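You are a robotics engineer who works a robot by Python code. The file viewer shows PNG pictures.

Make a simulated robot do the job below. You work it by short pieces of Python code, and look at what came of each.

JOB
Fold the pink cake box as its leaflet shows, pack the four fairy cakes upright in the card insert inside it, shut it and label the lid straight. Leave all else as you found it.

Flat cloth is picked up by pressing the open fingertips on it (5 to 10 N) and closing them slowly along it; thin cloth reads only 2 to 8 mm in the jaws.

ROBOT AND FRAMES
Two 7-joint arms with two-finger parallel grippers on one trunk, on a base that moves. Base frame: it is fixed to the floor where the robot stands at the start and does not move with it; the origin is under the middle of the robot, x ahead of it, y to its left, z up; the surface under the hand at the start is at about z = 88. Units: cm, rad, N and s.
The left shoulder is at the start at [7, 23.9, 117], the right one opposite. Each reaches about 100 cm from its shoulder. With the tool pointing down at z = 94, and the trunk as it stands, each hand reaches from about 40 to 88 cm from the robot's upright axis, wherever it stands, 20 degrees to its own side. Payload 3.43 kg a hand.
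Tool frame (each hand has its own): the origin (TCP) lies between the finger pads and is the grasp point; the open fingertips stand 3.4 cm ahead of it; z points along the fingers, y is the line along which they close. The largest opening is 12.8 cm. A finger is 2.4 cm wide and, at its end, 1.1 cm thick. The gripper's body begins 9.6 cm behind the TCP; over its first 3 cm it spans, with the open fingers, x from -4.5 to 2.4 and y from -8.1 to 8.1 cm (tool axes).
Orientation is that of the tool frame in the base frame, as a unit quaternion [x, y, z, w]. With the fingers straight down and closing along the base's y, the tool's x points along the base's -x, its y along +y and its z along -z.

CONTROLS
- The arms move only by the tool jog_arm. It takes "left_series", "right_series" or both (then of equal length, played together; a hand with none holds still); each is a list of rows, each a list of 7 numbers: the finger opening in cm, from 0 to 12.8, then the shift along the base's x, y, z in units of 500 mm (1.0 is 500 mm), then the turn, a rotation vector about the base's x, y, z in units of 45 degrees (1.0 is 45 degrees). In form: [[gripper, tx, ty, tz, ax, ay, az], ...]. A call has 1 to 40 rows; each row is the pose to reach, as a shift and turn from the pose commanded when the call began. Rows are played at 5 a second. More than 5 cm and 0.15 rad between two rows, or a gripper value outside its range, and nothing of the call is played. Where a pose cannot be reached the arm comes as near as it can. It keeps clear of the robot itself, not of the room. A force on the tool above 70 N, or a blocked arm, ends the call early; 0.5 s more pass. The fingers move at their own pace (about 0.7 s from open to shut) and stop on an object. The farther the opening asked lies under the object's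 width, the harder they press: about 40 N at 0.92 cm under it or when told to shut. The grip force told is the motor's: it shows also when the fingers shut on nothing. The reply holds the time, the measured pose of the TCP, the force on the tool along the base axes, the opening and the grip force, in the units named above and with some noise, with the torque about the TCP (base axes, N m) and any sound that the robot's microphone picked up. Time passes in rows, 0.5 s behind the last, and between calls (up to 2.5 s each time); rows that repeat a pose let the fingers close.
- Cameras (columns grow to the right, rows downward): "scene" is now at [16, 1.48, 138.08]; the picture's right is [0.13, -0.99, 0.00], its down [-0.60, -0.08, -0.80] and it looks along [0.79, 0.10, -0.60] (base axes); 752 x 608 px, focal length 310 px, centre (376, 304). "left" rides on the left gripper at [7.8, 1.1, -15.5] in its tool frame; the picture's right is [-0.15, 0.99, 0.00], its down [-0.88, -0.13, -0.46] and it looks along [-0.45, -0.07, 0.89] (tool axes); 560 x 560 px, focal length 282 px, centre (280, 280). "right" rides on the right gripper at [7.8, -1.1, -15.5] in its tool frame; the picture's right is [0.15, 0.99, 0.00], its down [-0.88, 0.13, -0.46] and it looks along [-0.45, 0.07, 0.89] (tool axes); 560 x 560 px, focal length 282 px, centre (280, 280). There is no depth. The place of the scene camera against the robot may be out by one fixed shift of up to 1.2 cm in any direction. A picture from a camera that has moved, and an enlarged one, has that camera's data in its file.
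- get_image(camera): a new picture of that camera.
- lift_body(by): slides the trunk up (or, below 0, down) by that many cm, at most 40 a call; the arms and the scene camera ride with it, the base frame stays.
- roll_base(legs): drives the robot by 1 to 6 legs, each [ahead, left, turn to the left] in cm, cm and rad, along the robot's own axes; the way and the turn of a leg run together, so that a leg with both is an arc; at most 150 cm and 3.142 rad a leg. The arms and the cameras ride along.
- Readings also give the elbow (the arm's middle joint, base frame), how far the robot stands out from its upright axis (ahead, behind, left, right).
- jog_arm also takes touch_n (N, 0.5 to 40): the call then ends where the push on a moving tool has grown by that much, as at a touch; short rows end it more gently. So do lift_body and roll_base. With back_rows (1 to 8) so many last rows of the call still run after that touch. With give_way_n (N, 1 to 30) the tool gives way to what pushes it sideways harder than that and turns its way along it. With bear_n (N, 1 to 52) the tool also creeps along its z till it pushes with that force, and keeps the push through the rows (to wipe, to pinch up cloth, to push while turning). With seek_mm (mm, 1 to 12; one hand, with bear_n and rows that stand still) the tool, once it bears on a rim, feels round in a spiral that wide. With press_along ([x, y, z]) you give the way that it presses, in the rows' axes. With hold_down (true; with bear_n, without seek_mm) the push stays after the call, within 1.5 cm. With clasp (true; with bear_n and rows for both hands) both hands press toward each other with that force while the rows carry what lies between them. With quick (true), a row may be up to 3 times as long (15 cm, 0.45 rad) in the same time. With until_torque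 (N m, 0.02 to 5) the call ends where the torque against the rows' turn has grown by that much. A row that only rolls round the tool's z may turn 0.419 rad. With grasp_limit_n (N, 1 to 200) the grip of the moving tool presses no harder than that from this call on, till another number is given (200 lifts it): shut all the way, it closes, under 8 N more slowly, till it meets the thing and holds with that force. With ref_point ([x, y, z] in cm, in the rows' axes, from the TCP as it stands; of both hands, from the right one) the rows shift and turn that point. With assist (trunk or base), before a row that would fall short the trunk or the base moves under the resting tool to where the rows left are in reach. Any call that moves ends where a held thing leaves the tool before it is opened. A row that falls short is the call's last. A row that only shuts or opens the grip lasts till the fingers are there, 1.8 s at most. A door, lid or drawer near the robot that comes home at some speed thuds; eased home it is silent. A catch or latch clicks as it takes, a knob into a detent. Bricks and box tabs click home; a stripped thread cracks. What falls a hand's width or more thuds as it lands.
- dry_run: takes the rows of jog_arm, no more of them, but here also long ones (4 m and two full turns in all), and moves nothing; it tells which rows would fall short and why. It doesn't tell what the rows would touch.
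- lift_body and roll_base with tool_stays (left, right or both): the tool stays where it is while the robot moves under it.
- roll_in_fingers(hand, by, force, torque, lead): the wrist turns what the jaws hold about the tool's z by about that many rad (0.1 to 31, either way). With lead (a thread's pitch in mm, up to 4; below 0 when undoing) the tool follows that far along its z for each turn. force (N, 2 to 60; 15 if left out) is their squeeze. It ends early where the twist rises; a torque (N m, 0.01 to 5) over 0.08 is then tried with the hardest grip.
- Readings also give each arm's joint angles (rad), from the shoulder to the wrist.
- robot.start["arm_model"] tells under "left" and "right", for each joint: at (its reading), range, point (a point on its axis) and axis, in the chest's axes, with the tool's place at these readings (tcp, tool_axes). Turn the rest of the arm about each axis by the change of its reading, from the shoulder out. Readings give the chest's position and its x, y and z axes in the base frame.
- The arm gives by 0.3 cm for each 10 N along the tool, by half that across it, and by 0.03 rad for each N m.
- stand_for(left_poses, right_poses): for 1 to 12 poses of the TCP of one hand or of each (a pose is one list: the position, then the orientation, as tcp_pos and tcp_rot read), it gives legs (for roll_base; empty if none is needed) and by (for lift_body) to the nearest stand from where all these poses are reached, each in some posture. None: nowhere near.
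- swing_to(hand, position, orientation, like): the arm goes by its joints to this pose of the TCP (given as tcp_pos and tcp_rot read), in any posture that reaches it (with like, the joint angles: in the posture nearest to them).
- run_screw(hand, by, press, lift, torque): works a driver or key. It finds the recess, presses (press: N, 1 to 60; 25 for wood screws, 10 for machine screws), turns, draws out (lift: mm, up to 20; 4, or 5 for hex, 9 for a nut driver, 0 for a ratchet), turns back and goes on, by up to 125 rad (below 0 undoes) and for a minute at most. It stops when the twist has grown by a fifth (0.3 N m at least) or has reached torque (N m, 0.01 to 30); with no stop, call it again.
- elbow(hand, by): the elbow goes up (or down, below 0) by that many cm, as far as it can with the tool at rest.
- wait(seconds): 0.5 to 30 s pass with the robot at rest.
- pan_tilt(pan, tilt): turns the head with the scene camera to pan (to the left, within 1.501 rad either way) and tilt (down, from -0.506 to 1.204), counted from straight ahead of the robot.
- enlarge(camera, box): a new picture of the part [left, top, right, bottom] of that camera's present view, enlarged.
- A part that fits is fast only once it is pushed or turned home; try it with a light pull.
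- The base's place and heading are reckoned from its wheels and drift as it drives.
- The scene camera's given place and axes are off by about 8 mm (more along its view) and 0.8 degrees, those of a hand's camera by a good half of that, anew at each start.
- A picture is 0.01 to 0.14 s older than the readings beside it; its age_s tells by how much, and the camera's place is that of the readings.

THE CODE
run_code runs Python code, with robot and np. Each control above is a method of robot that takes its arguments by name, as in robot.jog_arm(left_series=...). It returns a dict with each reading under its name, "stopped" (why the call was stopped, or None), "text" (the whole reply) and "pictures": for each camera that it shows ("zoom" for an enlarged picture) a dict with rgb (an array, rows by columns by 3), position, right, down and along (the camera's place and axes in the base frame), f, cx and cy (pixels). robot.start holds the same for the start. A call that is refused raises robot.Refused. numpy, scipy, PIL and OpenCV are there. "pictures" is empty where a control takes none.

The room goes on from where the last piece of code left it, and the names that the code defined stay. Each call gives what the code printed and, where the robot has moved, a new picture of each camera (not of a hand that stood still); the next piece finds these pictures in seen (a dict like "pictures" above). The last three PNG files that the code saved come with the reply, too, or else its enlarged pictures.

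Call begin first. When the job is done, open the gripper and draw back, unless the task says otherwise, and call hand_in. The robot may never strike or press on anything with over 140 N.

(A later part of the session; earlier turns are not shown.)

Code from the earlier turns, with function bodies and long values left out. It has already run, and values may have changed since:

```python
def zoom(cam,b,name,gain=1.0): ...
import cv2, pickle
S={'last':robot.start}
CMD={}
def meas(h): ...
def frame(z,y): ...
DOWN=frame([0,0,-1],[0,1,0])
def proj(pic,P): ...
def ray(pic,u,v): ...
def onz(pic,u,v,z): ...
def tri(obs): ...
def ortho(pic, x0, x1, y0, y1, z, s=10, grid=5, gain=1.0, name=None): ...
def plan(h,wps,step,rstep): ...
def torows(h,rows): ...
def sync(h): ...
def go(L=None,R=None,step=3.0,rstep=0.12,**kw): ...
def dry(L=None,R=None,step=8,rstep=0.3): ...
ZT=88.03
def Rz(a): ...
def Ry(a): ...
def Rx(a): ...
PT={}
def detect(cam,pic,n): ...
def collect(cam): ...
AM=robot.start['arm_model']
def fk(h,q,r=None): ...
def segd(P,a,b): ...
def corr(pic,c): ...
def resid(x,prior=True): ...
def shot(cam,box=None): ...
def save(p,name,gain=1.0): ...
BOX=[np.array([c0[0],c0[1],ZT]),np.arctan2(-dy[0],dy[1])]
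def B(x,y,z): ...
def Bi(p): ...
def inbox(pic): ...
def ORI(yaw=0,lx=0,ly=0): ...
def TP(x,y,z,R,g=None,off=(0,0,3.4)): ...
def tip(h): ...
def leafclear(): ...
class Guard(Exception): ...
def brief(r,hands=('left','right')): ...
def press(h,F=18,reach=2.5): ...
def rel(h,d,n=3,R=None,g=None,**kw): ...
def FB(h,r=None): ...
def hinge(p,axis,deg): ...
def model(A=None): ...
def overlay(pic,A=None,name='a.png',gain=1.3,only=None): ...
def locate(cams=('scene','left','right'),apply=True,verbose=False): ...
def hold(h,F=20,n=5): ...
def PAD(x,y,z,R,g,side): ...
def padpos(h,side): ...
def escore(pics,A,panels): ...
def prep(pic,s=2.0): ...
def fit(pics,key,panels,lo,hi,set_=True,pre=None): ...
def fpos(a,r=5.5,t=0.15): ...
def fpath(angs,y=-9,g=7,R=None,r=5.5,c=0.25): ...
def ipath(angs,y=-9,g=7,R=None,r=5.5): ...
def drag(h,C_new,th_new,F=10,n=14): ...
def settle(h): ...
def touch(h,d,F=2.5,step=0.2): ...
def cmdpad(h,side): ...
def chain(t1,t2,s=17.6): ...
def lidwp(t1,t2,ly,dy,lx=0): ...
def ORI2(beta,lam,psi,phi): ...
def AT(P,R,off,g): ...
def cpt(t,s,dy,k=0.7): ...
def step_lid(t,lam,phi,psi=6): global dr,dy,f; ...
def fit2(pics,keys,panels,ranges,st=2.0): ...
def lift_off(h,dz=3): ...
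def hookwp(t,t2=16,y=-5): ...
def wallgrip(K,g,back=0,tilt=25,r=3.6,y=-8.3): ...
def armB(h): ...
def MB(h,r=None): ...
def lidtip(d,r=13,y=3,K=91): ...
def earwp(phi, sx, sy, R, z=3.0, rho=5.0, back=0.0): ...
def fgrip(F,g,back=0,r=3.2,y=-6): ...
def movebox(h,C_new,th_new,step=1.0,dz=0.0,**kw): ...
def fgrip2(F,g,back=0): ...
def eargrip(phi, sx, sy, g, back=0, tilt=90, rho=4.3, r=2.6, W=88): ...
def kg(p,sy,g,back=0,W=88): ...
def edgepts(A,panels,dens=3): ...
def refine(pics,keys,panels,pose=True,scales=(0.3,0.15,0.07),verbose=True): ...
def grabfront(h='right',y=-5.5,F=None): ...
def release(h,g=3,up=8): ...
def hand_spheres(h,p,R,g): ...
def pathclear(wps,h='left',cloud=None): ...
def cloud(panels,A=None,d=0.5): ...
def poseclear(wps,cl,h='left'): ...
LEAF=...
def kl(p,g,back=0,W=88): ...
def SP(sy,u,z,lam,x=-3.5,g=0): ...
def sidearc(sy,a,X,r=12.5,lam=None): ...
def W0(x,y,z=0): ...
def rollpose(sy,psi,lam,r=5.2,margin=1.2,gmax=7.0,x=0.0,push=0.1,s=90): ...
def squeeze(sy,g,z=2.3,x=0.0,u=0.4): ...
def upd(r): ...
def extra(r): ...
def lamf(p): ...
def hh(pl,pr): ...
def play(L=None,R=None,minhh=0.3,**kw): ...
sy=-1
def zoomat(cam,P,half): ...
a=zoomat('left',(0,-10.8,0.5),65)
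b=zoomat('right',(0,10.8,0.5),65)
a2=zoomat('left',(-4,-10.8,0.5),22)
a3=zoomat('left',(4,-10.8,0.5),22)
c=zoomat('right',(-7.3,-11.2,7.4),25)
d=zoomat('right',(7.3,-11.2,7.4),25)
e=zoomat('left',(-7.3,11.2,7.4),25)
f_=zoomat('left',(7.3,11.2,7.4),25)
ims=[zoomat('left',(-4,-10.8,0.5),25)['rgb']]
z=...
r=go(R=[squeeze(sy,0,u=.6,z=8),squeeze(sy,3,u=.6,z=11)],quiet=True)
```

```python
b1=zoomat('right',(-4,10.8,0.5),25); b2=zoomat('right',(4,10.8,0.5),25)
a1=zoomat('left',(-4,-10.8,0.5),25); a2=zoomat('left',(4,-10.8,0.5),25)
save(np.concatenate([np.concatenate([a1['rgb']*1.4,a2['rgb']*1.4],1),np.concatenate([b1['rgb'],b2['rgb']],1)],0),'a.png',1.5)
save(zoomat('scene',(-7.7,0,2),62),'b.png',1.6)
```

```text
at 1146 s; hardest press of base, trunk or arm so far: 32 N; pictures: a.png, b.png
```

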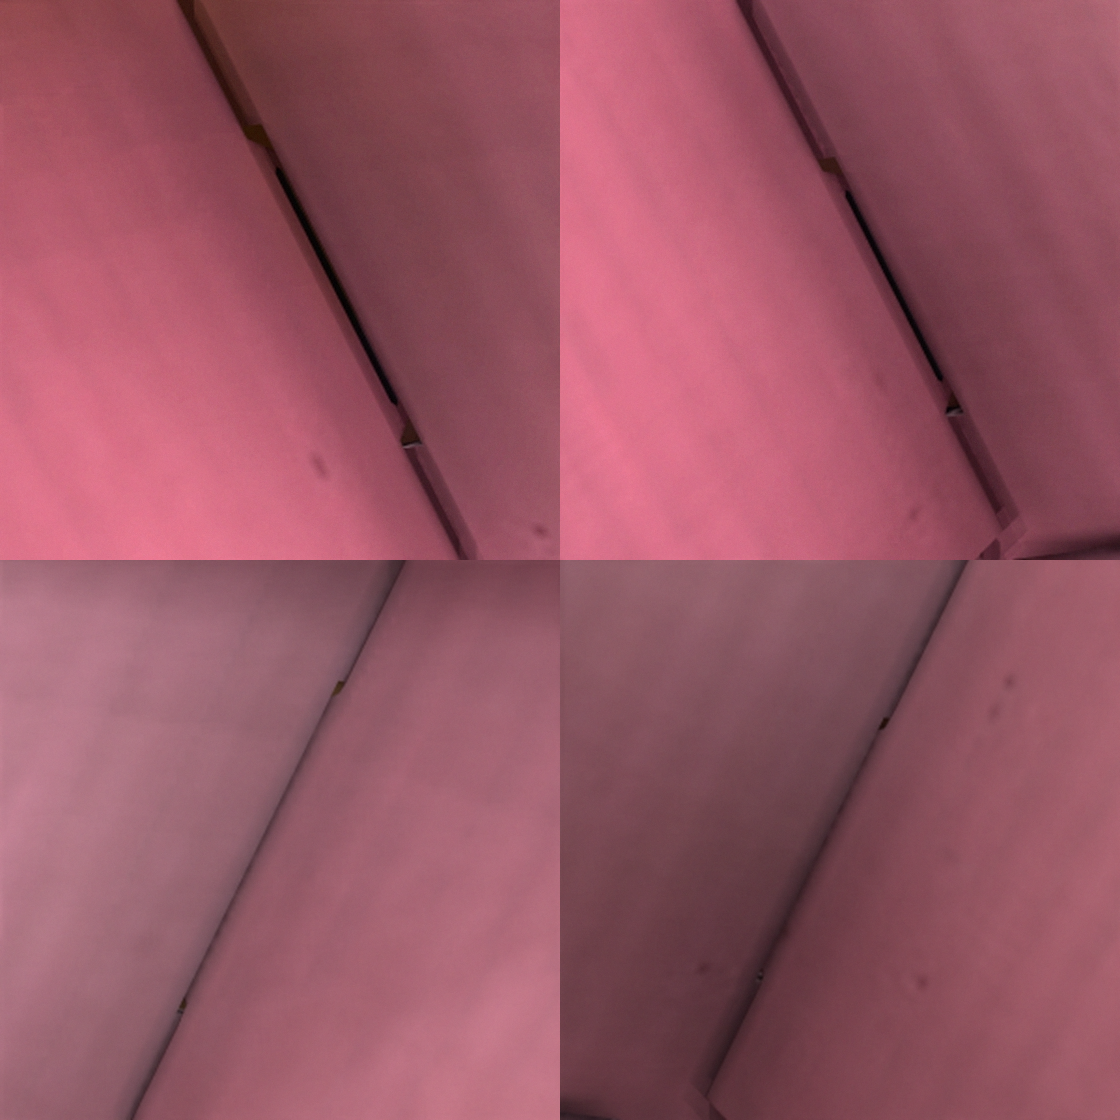

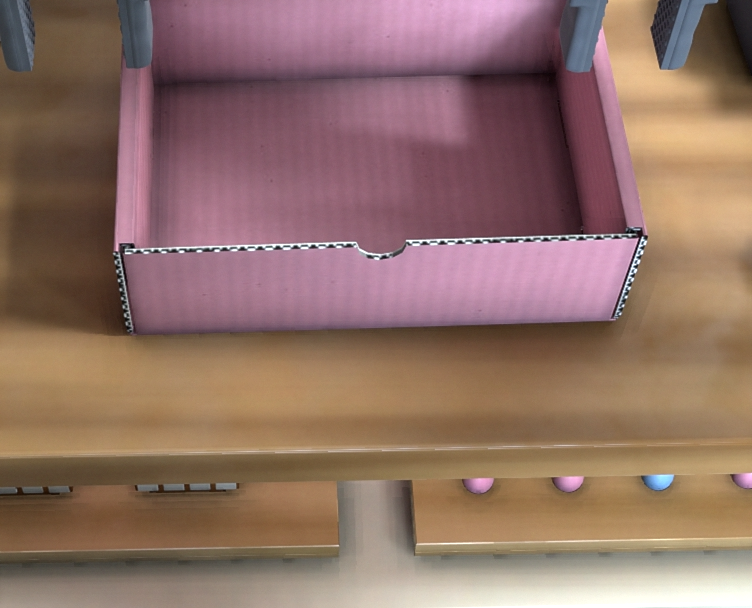

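```python
print(PT)
for h in ('left','right'):
    pts,_=fk(h,S['last'][h+'_joint angles']); print(h,np.round(pts,1))
print(S['last']['text'])
print(AM['left'] if 'left' in AM else AM)
print(LEAF.min(0),LEAF.max(0))
save(shot('scene',(170,190,330,320)),'a.png',1.5)
```

```text
{'sFL': array([49.49274034, -9.53574986, 88.23      ]), 'sBL': array([57.55848531, -8.79160064, 88.23      ]), 'sFR': array([ 51.50286193, -31.32321899,  88.23      ]), 'sBR': array([ 59.5686069 , -30.57906977,  88.23      ]), 'cA': array([ 51.83449484, -46.29899446,  92.30420003]), 'cB': array([ 80.34047678, -33.10857228,  92.29558314]), 'cC': array([80.76862478, 11.60523139, 92.21287782])}
left [[  2.1  -6.3 133.7]
 [  1.4   1.3 133.7]
 [ 12.3   8.1 133.3]
 [ 39.4  21.3 131.9]
 [ 45.8  12.2 130.3]
 [ 53.1  -9.3 127.4]
 [ 53.1  -9.3 121.9]
 [ 53.1  -9.3 103.8]]
right [[  5.1 -38.8 133.6]
 [  5.8 -46.4 133.6]
 [ 16.9 -52.8 133.3]
 [ 44.6 -64.8 131.9]
 [ 50.2 -55.3 129.9]
 [ 55.6 -33.4 126.3]
 [ 55.6 -33.3 120.8]
 [ 55.8 -33.3 102.7]]
time: 1146.3
left_tcp_pos: [53.37, -9.29, 103.58]
left_tcp_rot: [-0.054, 0.999, 0.0, 0.0]
left_wrist_force: [-0.1, 0.0, 0.3]
left_moment: [0.02, 0.02, 0.02]
left_opening: 3.99
left_grasp_force: 0.0
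left_joint angles: [1.536, 0.468, -1.691, 1.801, -1.635, 1.445, -1.787]
left_elbow: [39.41, 21.24, 132.0]
right_tcp_pos: [56.15, -33.3, 102.42]
right_tcp_rot: [-0.054, 0.999, 0.0, 0.002]
right_wrist_force: [-0.5, -0.5, 0.4]
right_moment: [-0.01, 0.03, 0.02]
right_opening: 2.99
right_grasp_force: 0.0
right_joint angles: [1.539, 0.611, -1.726, 1.843, -1.653, 1.407, -1.915]
right_elbow: [44.38, -65.01, 132.14]
right joints allow a turn about the tool's z of: [4.887, -1.047]
trunk travel left (down, up): [-81.7, 12.3]
robot x, y, heading: [-3.45, -23.04, 0.088]
stands out: [63.3, 29.9, 47.1, 53.2]
chest position: [-2.9, -23.07, 133.6]
chest axes: [[0.9957, 0.0921, -0.0049], [-0.0921, 0.9957, 0.0003], [0.0049, 0.0001, 1.0]]
head pan, tilt: [0.0, 0.918]
hardest press of base, trunk or arm so far: 32 N
stops so far: 1, the hardest at 85 N
{'at': [1.72299, 0.89413, -1.28177, 1.66487, -1.42977, 1.96297, -2.32775], 'range': [[-1.15192, 2.96706], [-0.40143, 2.56563], [-2.56563, 2.56563], [0.03491, 2.51327], [-2.86234, 2.86234], [-2.00713, 2.00713], [-3.00197, 3.00197]], 'point': [[6.51, 16.24, 0.08], [6.51, 23.85, 0.08], [14.46, 33.87, 1.34], [35.27, 55.29, 5.59], [44.31, 50.41, 10.19], [58.79, 35.05, 19.03], [58.83, 35.05, 13.53]], 'axis': [[0.0, -1.0, -0.0008], [-0.1558, -0.0008, 0.9878], [-0.6186, -0.7796, -0.0982], [0.3688, -0.1777, -0.9124], [-0.6326, 0.6712, -0.3865], [0.7261, 0.6876, 0.0055], [-0.0071, -0.0004, 1.0]], 'slides': [False, False, False, False, False, False, False], 'tcp': [58.95, 35.06, -4.57], 'tool_axes': [[-1.0, -0.0012, -0.0071], [-0.0012, 1.0, 0.0004], [0.0071, 0.0004, -1.0]]}
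[38.85 18.   88.  ] [ 55.6  61.5 114.7]
at 1146 s; hardest press of base, trunk or arm so far: 32 N; pictures: a.png
```

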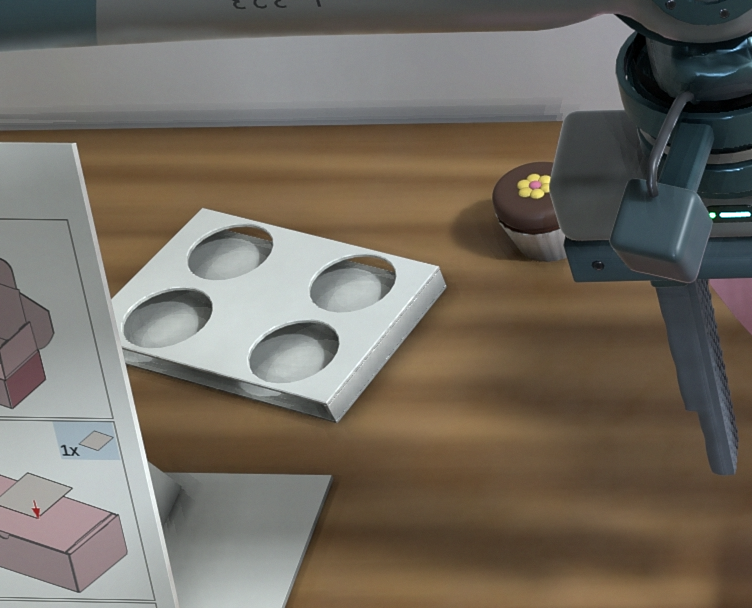

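```python
O0=np.array([-3.45,-23.04,ZT]); TH0=0.092
def U(u,v,z): return O0+Rz(TH0).apply([u,v,z])
def Ui(p): return Rz(-TH0).apply(np.array(p)-O0)
def UR(yaw=0,lx=0,ly=0): return Rz(TH0)*Ry(np.radians(lx))*Rx(-np.radians(ly))*Rz(np.radians(yaw))*DOWN
def UT(u,v,z,R,g=None): return (U(u,v,z)-R.apply([0,0,3.4]),R,g)
print(Ui(BOX[0]),Ui(meas('left')[0]),Ui(meas('right')[0]),Ui([55.6,18.5,114.7]))
r=go(L=[UT(54,6,22,UR(0),6)],R=[UT(54,-22,14,UR(0),4),UT(47,-36,14,UR(0),4)])
def resync():
    for h in ('left','right'): sync(h)
r=upd(robot.lift_body(by=10)); print(extra(r)); resync()
print(r['chest position'],r['trunk travel left (down, up)'] if 'trunk travel left (down, up)' in r else '',Ui(meas('left')[0]),Ui(meas('right')[0]),r['stands out'])
```

```text
[58.10563997 -4.51952754  0.        ] [57.84292358  8.47178209 15.55      ] [ 58.40536165 -15.6920786   14.39      ] [62.61656778 35.93938703 26.67      ]
left tip [-3.87 10.57 22.29] z [ 0.  0. -1.] y [0.02 1.   0.  ] F [-0.1 -0.2  0.6] open 6.04 grip 0.0 q [ 1.7  0.4 -1.6  1.9 -1.5  1.6 -1.7] leaf [28.1, 27.4, 31.0]
right tip [-11.7  -31.39  13.94] z [ 0.01 -0.   -1.  ] y [ 0.02  1.   -0.  ] F [ 0.4 -0.3 -0.9] open 4.0 grip 0.0 q [ 1.6  1.2 -1.7  2.2 -1.7  1.4 -2.1] 
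[]
[-2.91, -23.3, 144.01] [-92.2, 1.8] [54.0370673   5.97085067 35.45      ] [ 46.9261981  -36.05359388  27.25      ] [58.7, 29.9, 45.6, 70.1]
at 1151 s; hardest press of base, trunk or arm so far: 32 N; pictures: scene, right, left
```

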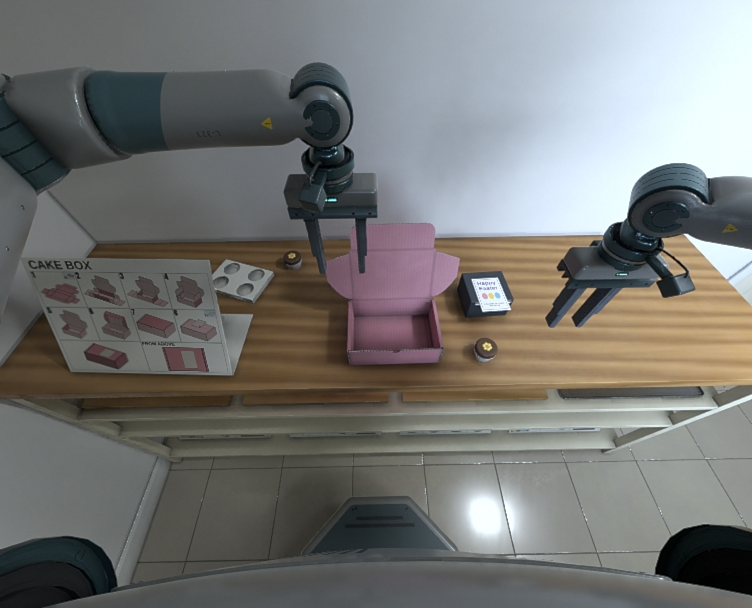

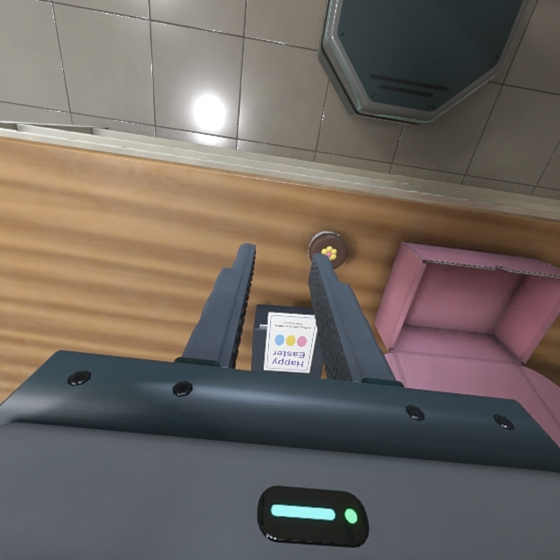

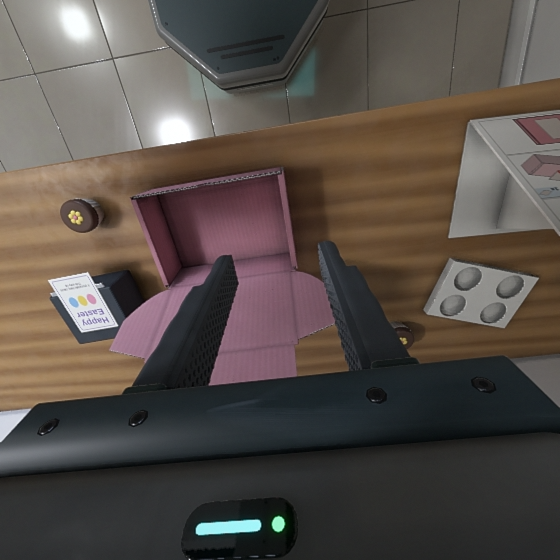

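```python
p=shot('scene')
print('wall foot',[Ui(onz(p,u,v,0)).round(1) for u,v in ((168,462),(95,548))])
print('counter foot',[Ui(onz(p,u,v,0)).round(1) for u,v in ((172,462),(600,452))])
print('counter edge',[Ui(onz(p,u,v,ZT)).round(1) for u,v in ((10,396),(700,386))])
pl=shot('left'); pr=shot('right')
P,res=tri([(p,352,498),(pl,294,77)]); print(Ui(P),res)
P,res=tri([(p,410,497),(pl,222,89)]); print(Ui(P),res)
P,res=tri([(pr,364,118),(pl,222,89)]); print(Ui(P),res)
z=shot('left',(410,220,560,370)); save(z,'a.png',1.4)
z2=shot('scene',(200,235,310,325)); save(z2,'b.png',1.4)
```

```text
wall foot [array([ 44.3, 100.1, -88. ]), array([ 12.4, 117.7, -88. ])]
counter foot [array([ 44.3,  98.2, -88. ]), array([  45.7, -106.1,  -88. ])]
counter edge [array([43.3, 90.8,  0. ]), array([ 43.1, -79.7,   0. ])]
[ 27.14636198  12.61428075 -73.72660595] [1.67 1.67]
[ 27.08685146 -12.2967559  -71.84868745] [0.14 0.14]
[ 28.49955941 -10.86024583 -63.61268574] [0.17 0.17]
at 1151 s; hardest press of base, trunk or arm so far: 32 N; pictures: a.png, b.png
```

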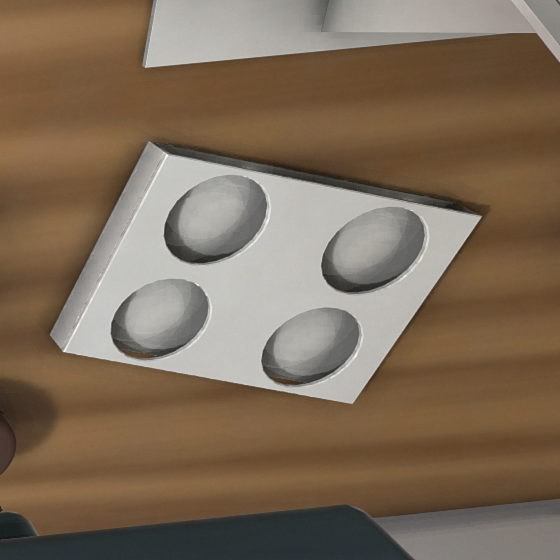

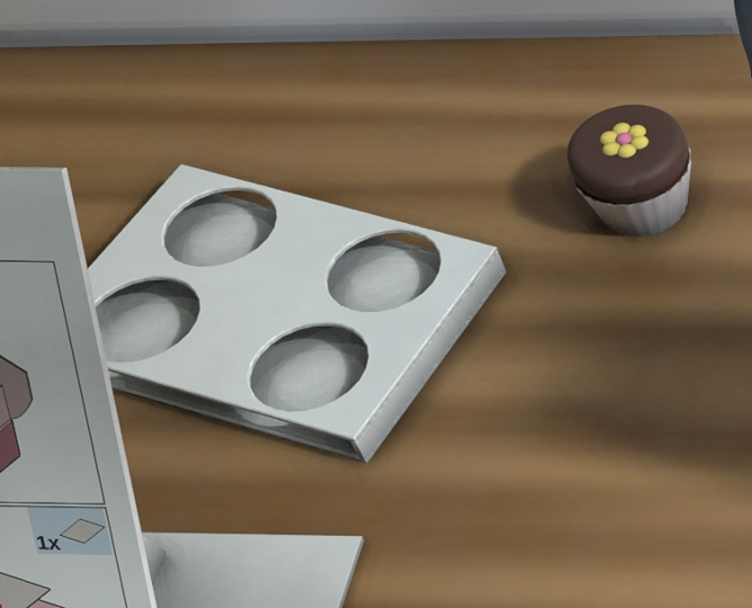

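```python
for n,(a_,b_) in dict(top_nearR=((167,153),(356,438)),bot_nearR=((150,141),(367,461)),top_farR=((64,351),(497,247)),bot_farR=((50,335),(506,271)),top_farL=((353,403),(181,165))).items():
    P,res=tri([(z,*a_),(z2,*b_)]); print(n,Ui(P).round(2),res)
r=upd(robot.roll_base(legs=[[8.5,20,0.0]])); print(extra(r)); resync()
print(r['robot x, y, heading'],Ui([*r['robot x, y, heading'][:2],ZT]),Ui(meas('left')[0]),Ui(meas('right')[0]),leafclear())
```

```text
top_nearR [71.27 36.83  1.31] [0.11 0.11]
bot_nearR [71.37 36.94 -0.5 ] [0.12 0.12]
top_farR [83.1  32.97  0.83] [0.1 0.1]
bot_farR [83.27 33.06 -1.05] [0.12 0.12]
top_farL [89.48 50.07  0.32] [0.07 0.07]
[]
[3.29, -2.66, 0.094] [ 8.58381261 19.67460701  0.        ] [62.6835303 25.7802721 35.56     ] [ 55.52548064 -16.32015931  27.27      ] [34.1, 33.0, 13.8]
at 1154 s; hardest press of base, trunk or arm so far: 32 N; pictures: scene, right, left
```

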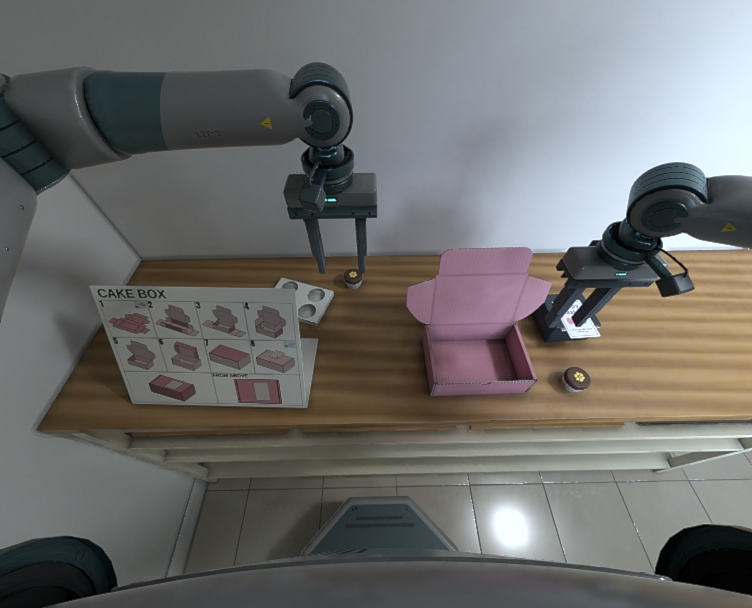

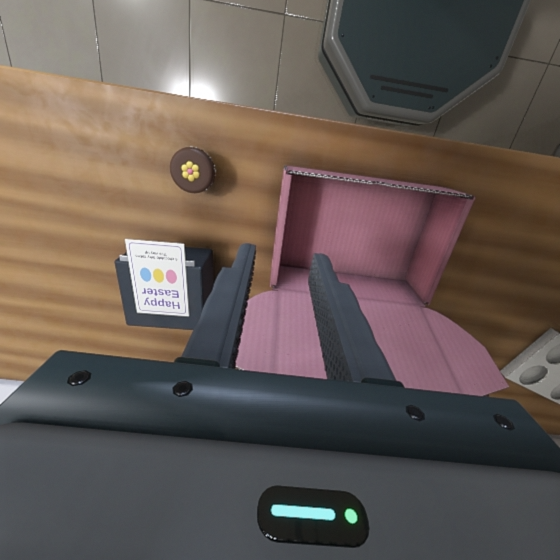

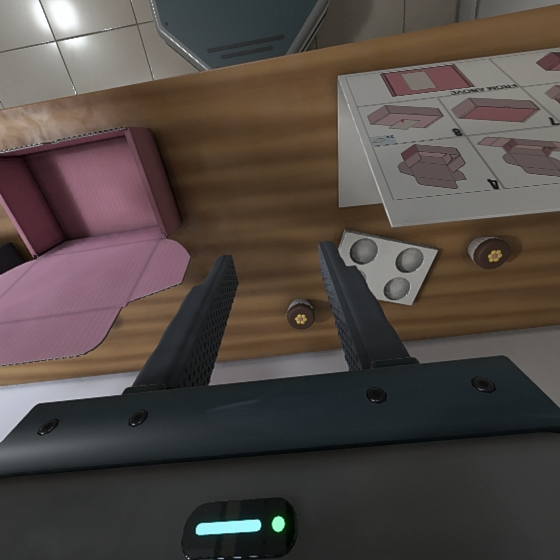

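```python
LF1=shot('left',(335,40,525,230)); save(LF1['rgb'][::-1,::-1],'a.png',1.5)
LF2=shot('scene',(205,335,315,415)); save(LF2,'b.png',1.6)
LF3=shot('scene',(120,335,230,415)); save(LF3,'c.png',1.6)
p1=shot('left')
r=go(L=[UT(76,27,31,UR(0),6),UT(80,34,22,UR(0),6)]); print(Ui(r['left_elbow']))
```

```text
left tip [22.35 37.9  22.06] z [-0.  0. -1.] y [0.02 1.   0.  ] F [-0.3 -0.1 -0.6] open 6.04 grip 0.1 q [ 1.5  0.4 -1.6  1.3 -1.6  1.5 -2.2] leaf [27.7, 25.1, 17.1]
[55.67290139 57.88009114 53.22      ]
at 1160 s; hardest press of base, trunk or arm so far: 32 N; pictures: scene, left, a.png, b.png, c.png
```

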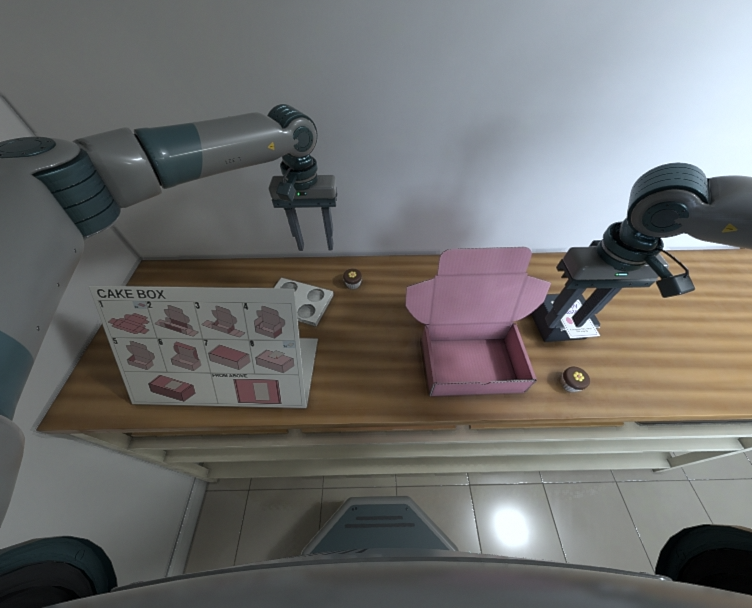

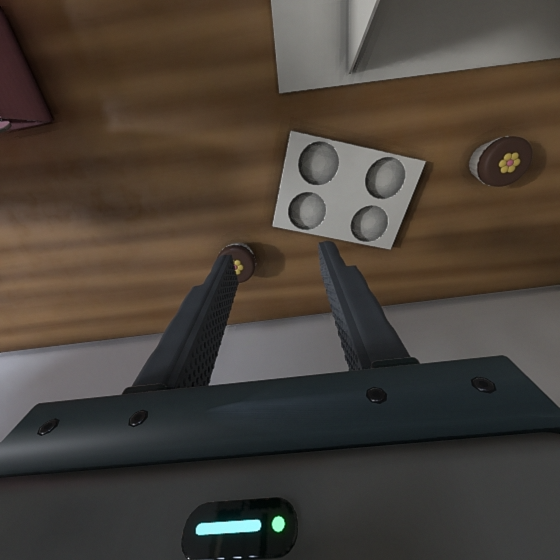

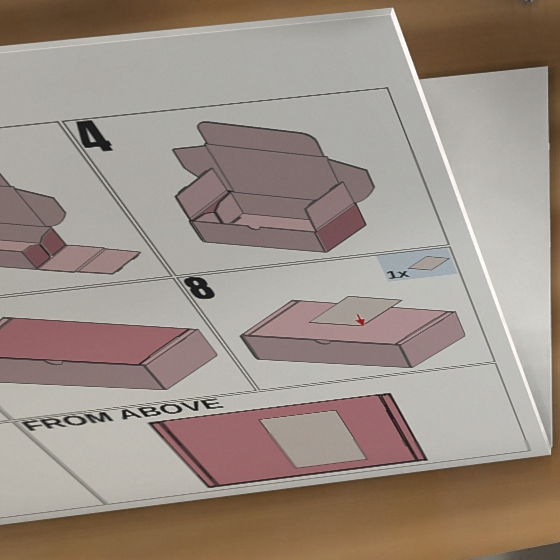

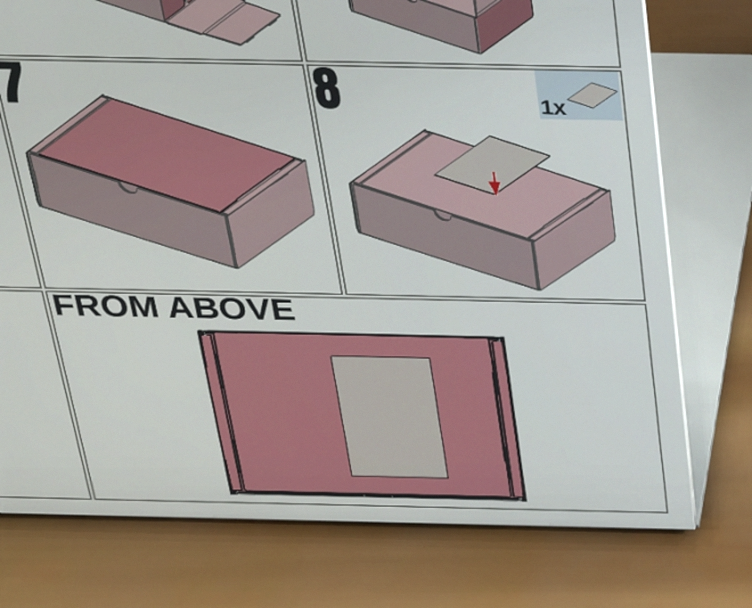

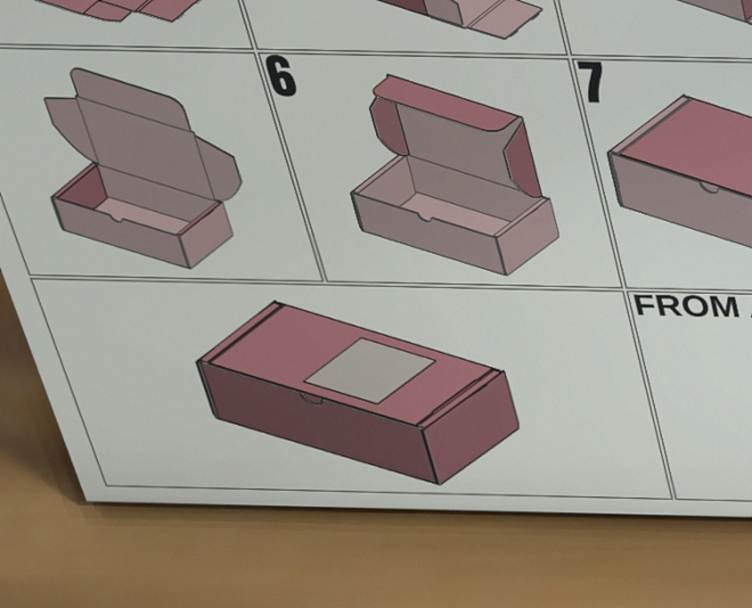

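```python
z1=shot('left',(262,105,442,285)); d1=shot('left',(460,120,545,205))
r=go(L=[UT(80,50,14,UR(0),6)]); print(Ui(r['left_elbow']))
upd(robot.wait(seconds=0.5))
def zoomU(cam,P,half):
    p=shot(cam); u,v=proj(p,U(*P))[0]; W=p['rgb'].shape[1]; H=p['rgb'].shape[0]
    u=np.clip(u,half,W-half); v=np.clip(v,half,H-half)
    return shot(cam,(u-half,v-half,u+half,v+half))
z2=zoomU('left',(79,42,1.5),115); d2=zoomU('left',(79,61,3),45)
save(np.concatenate([z1['rgb'],z2['rgb']],1),'a.png',1.6); save(np.concatenate([d1['rgb'],d2['rgb']],1),'b.png',1.8)
```

```text
left tip [22.57 54.02 14.06] z [-0.  0. -1.] y [0.02 1.   0.  ] F [ 0.1 -0.8  0. ] open 6.04 grip 0.0 q [ 1.4  0.6 -1.7  1.3 -1.6  1.3 -2.5] leaf [26.5, 18.6, 16.1]
[50.87075425 66.56800705 49.98      ]
at 1164 s; hardest press of base, trunk or arm so far: 32 N; pictures: scene, left, a.png, b.png
```

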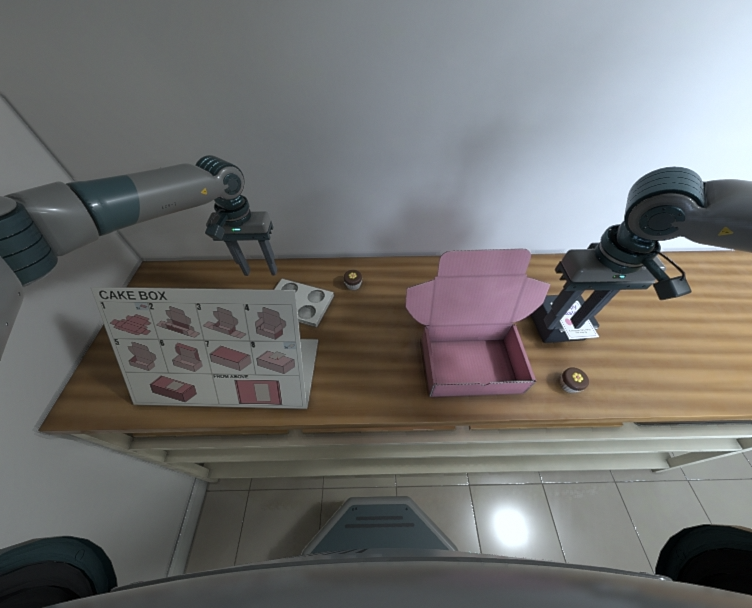

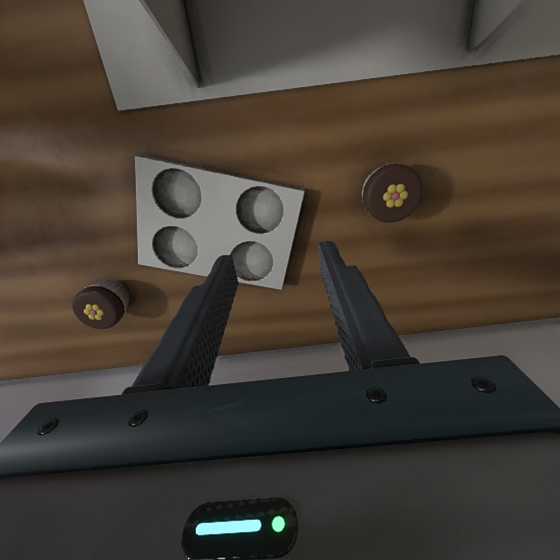

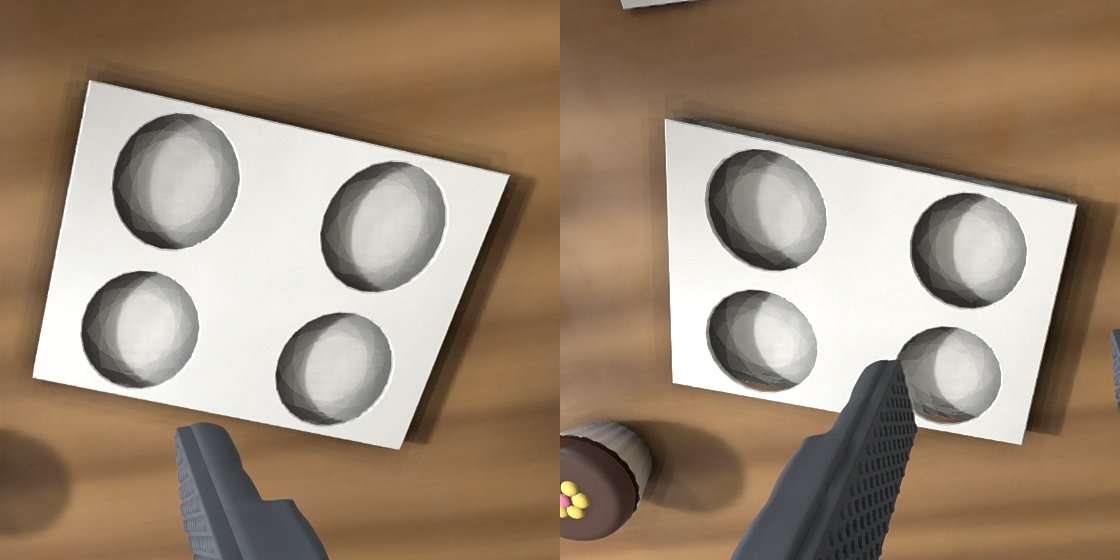

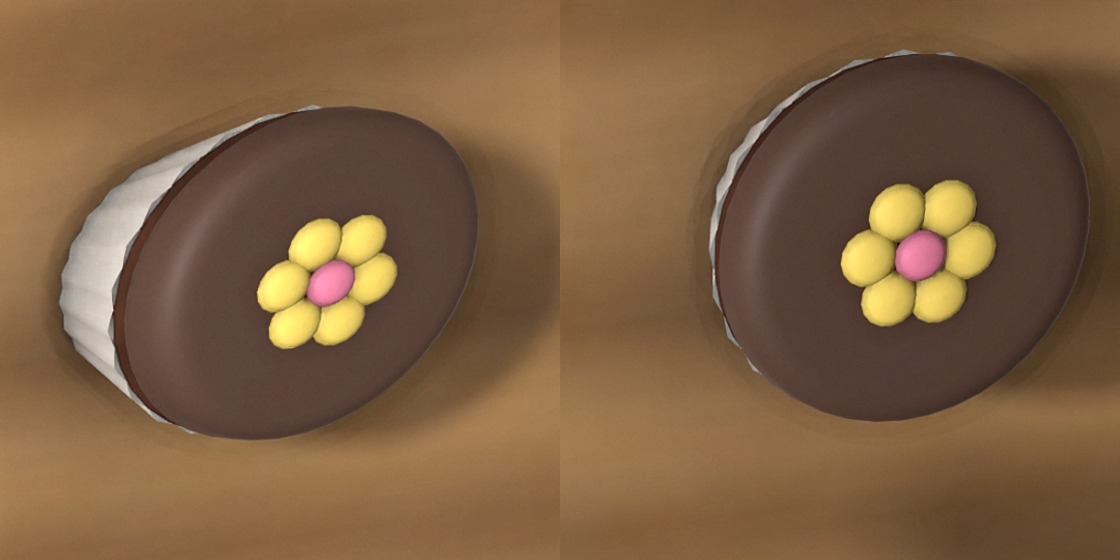

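```python
C4=[]
for a_,b_ in (((89.5,80),(665,119)),((510,174),(1076,204)),((401,450),(1023,445)),((33,377),(672.5,382))):
    P,res=tri([(z1,*a_),(z2,b_[0]-560,b_[1])]); print(Ui(P).round(2),res); C4.append(Ui(P))
C4=np.array(C4); print([np.linalg.norm(C4[i]-C4[(i+1)%4]).round(2) for i in range(4)])
P,res=tri([(d1,331,283),(d2,360,255)]); print('D',Ui(P).round(2),res); PT['cD']=P
hz=C4[:,2].mean()
def holes(z,hz):
    g=z['rgb'].astype(np.float32).mean(2)
    im=ortho(z,0,1,0,1,0,grid=0)
    return g
ic=C4.mean(0); e=(C4[1]-C4[0]+C4[2]-C4[3]); ia=np.arctan2(e[1],e[0])-np.pi/2; print(ic,np.degrees(ia))
def orthoF(pic,c,ang,hx,hy,z,s=25):
    H=int(2*hx*s);W=int(2*hy*s)
    X,Y=np.meshgrid(hx-(np.arange(H)+.5)/s,hy-(np.arange(W)+.5)/s,indexing='ij')
    P=Rz(ang).apply(np.c_[X.ravel(),Y.ravel(),np.zeros(X.size)])+[c[0],c[1],z]
    uv=proj(pic,P).astype(np.float32)
    return cv2.remap(np.ascontiguousarray(pic['rgb']),uv[:,0].reshape(H,W)-.5,uv[:,1].reshape(H,W)-.5,cv2.INTER_CUBIC)
def grid(im,hx,hy,s=25,d=1):
    im=im.copy(); ov=im.copy()
    for x in np.arange(-int(hx),int(hx)+1,d): cv2.line(ov,(0,int((hx-x)*s)),(im.shape[1],int((hx-x)*s)),(0,255,255) if x else (255,0,0),1)
    for y in np.arange(-int(hy),int(hy)+1,d): cv2.line(ov,(int((hy-y)*s),0),(int((hy-y)*s),im.shape[0]),(0,255,255) if y else (255,0,0),1)
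    return cv2.addWeighted(ov,.35,im,.65,0)
ims=[grid(orthoF(z,U(*ic),TH0+ia,8,11,ZT+hz),8,11) for z in (z1,z2)]
save(np.concatenate(ims,1),'a.png',1.4)
```

```text
[71.24 36.58  1.63] [0.08 0.08]
[77.05 53.06  1.82] [0.05 0.05]
[88.57 49.1   1.65] [0.05 0.05]
[82.65 32.53  1.66] [0.06 0.06]
[np.float64(17.47), np.float64(12.19), np.float64(17.6), np.float64(12.11)]
D [78.34 61.65  4.51] [0.04 0.04]
[79.87658893 42.81787925  1.69114241] -19.54155624878159
at 1164 s; hardest press of base, trunk or arm so far: 32 N; pictures: a.png
```

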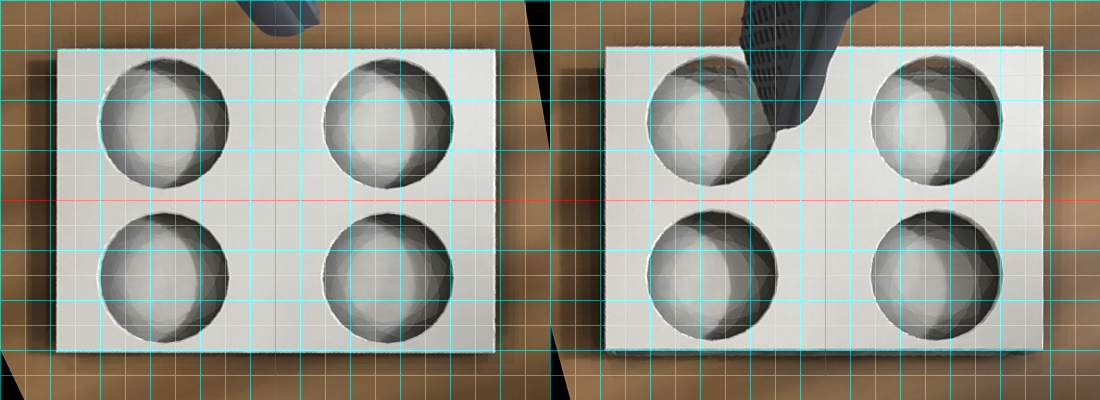

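```python
INS=[U(*ic[:2],0),TH0+ia]
def IP(x,y,z,g): 
    R=Rz(INS[1])*DOWN
    return (INS[0]+Rz(INS[1]).apply([x,y,z])-R.apply([0,0,3.4]),R,g)
dry(L=[IP(3.08,0,8,7),IP(3.08,0,0.6,7)])
print(pathclear([IP(3.08,0,8,7),IP(3.08,0,0.6,7)]))
r=go(L=[IP(3.08,0,12,7),IP(3.08,0,4,7)],minclear=10); print(Ui(r['left_elbow']))
upd(robot.wait(seconds=.5)); print(Rz(-INS[1]).apply(meas('left')[0]-INS[0]).round(2))
```

```text
every row is in reach
8.4
left tip [25.36 45.74  4.12] z [ 0.  0. -1.] y [0.35 0.94 0.  ] F [ 0.3  0.3 -0.1] open 6.98 grip 0.2 q [ 1.3  0.4 -1.7  0.9 -1.7  1.2 -2.9] leaf [19.3, 12.0, 19.4]
[54.1454621  56.45438809 43.54      ]
[ 3.03 -0.15  7.49]
at 1169 s; hardest press of base, trunk or arm so far: 32 N; pictures: scene, left
```

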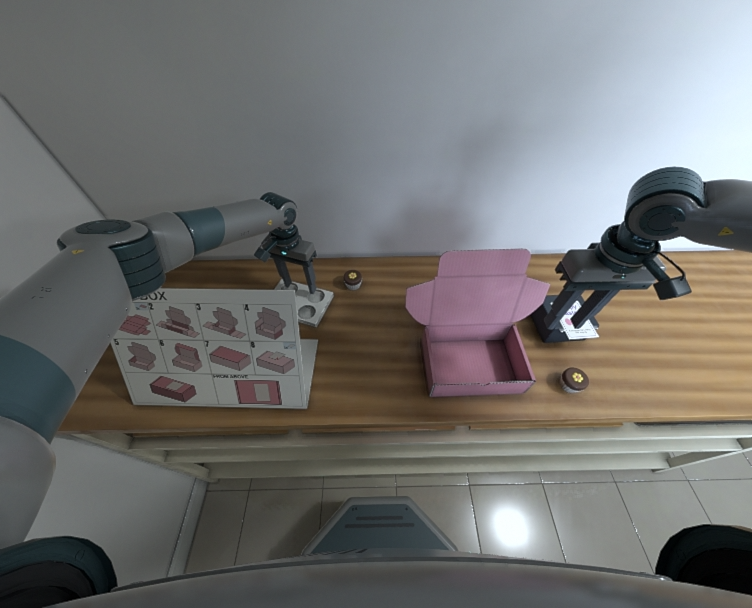

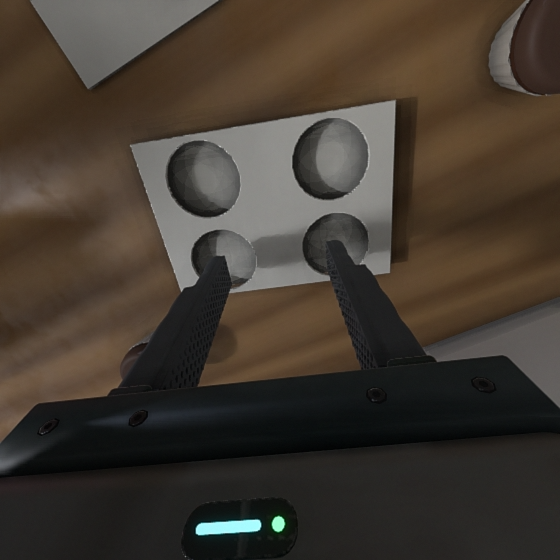

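```python
r=upd(robot.elbow(hand='left',by=5)); print(extra(r),Ui(r['left_elbow']),leafclear(),r['left_joint angles'])
r=go(L=[IP(3.08,0.1,2.2,7)],step=1,minclear=9,touch_n=4)
r=go(L=[IP(3.08,0.1,0.7,7)],step=.5,minclear=8.5,touch_n=3); print(r['text'].split('\n')[-2:],Ui(r['left_elbow']))
```

```text
[] [55.90774186 54.76534397 48.38      ] [23.2, 14.5, 19.4] [1.424, 0.332, -2.128, 0.939, -1.309, 1.0, -2.911]
left tip [25.37 45.77  2.23] z [ 0.  0. -1.] y [0.35 0.94 0.  ] F [ 0.6 -0.5 -0.5] open 6.98 grip 0.0 q [ 1.4  0.3 -2.1  0.9 -1.3  1.  -2.9] leaf [21.8, 13.2, 19.5]
left tip [25.33 45.76  0.82] z [ 0.  0. -1.] y [0.35 0.94 0.  ] F [-0.1  1.  -0.5] open 6.98 grip 0.0 q [ 1.4  0.3 -2.1  0.8 -1.3  1.  -3. ] leaf [20.7, 12.0, 19.4]
['hardest press of base, trunk or arm so far: 32 N', 'stops so far: 1, the hardest at 85 N'] [55.78371699 53.42105314 45.67      ]
at 1173 s; hardest press of base, trunk or arm so far: 32 N; pictures: scene, left
```

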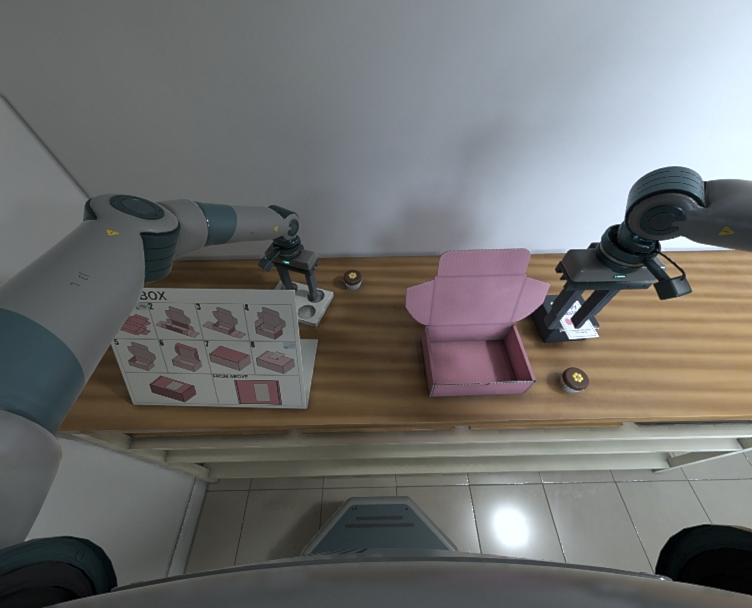

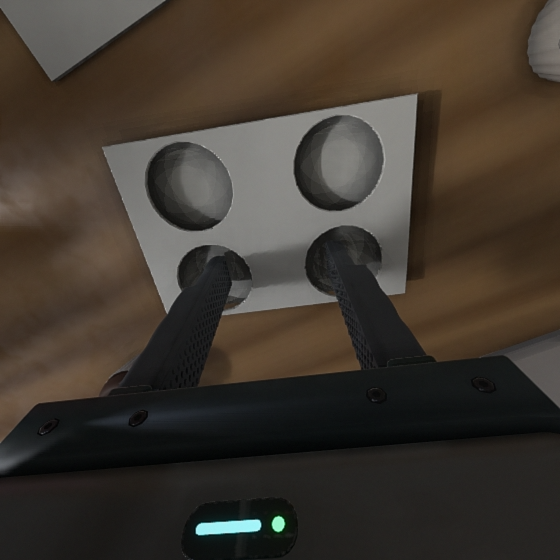

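```python
r=go(L=[(None,None,5.2),(None,None,5.2)]+[(None,None,3.0)]*8,grasp_limit_n=8,minclear=9)
r=go(L=[IP(3.08,0.1,2.0,3.0),IP(3.08,0.1,6,3.0)],step=1.5,minclear=9)
```

```text
left tip [25.28 45.79  0.8 ] z [-0.    0.01 -1.  ] y [0.35 0.94 0.01] F [-0.9  0.8  0.7] open 3.9 grip 9.0 q [ 1.4  0.3 -2.1  0.8 -1.3  1.  -3. ] leaf [20.6, 11.9, 19.4]
left tip [25.23 45.84  5.98] z [ 0.    0.01 -1.  ] y [0.35 0.94 0.01] F [-0.  -0.4 -0.5] open 3.9 grip 9.5 q [ 1.5  0.4 -2.1  1.  -1.3  1.  -2.9] leaf [24.5, 16.0, 19.3]
at 1179 s; hardest press of base, trunk or arm so far: 32 N; pictures: scene, left
```

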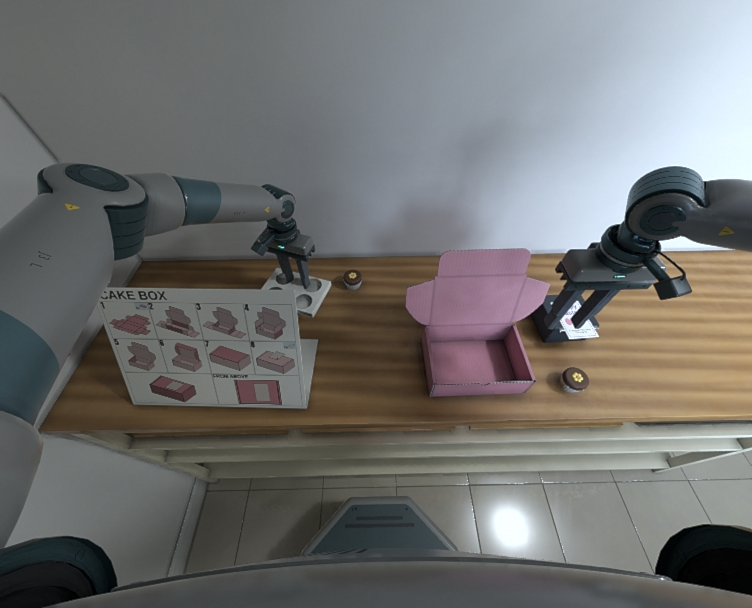

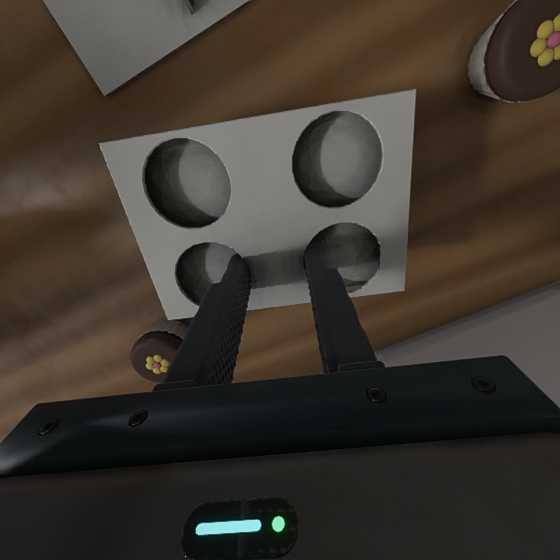

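```python
r=go(L=[IP(3.08,0.1,14,3.0)],R=[TP(-1,-8,12,ORI(0),7)],quiet=True); upd(robot.wait(seconds=.5))
def boxview(cams,z=7.4,name='a.png',gain=1.4,s=25):
    ims=[]
    for c in cams:
        p=shot(c) if isinstance(c,str) else c
        im=np.clip(orthoF(p,BOX[0],BOX[1],10,14,ZT+z,s)*float(gain),0,255).astype(np.uint8)
        def px(x,y): return (int(round((14-y)*s*8)),int(round((10-x)*s*8)))
        for a,b in (((-7.62,-13),(-7.62,-11.9)),((-7.62,13),(-7.62,11.9)),((-9,0),(-8,0)),((-9,11.7),(-8,11.7)),((-9,-11.7),(-8,-11.7)),((9,11.7),(8,11.7)),((9,-11.7),(8,-11.7)),((7.7,-13),(7.7,-11.9)),((7.7,13),(7.7,11.9))):
            cv2.line(im,px(*a),px(*b),(0,255,0),1,cv2.LINE_AA,3)
        ims.append(im)
    save(np.concatenate(ims,1),name)
boxview(['right'],s=40)
```

```text
at 1182 s; hardest press of base, trunk or arm so far: 32 N; pictures: scene, right, left, a.png
```

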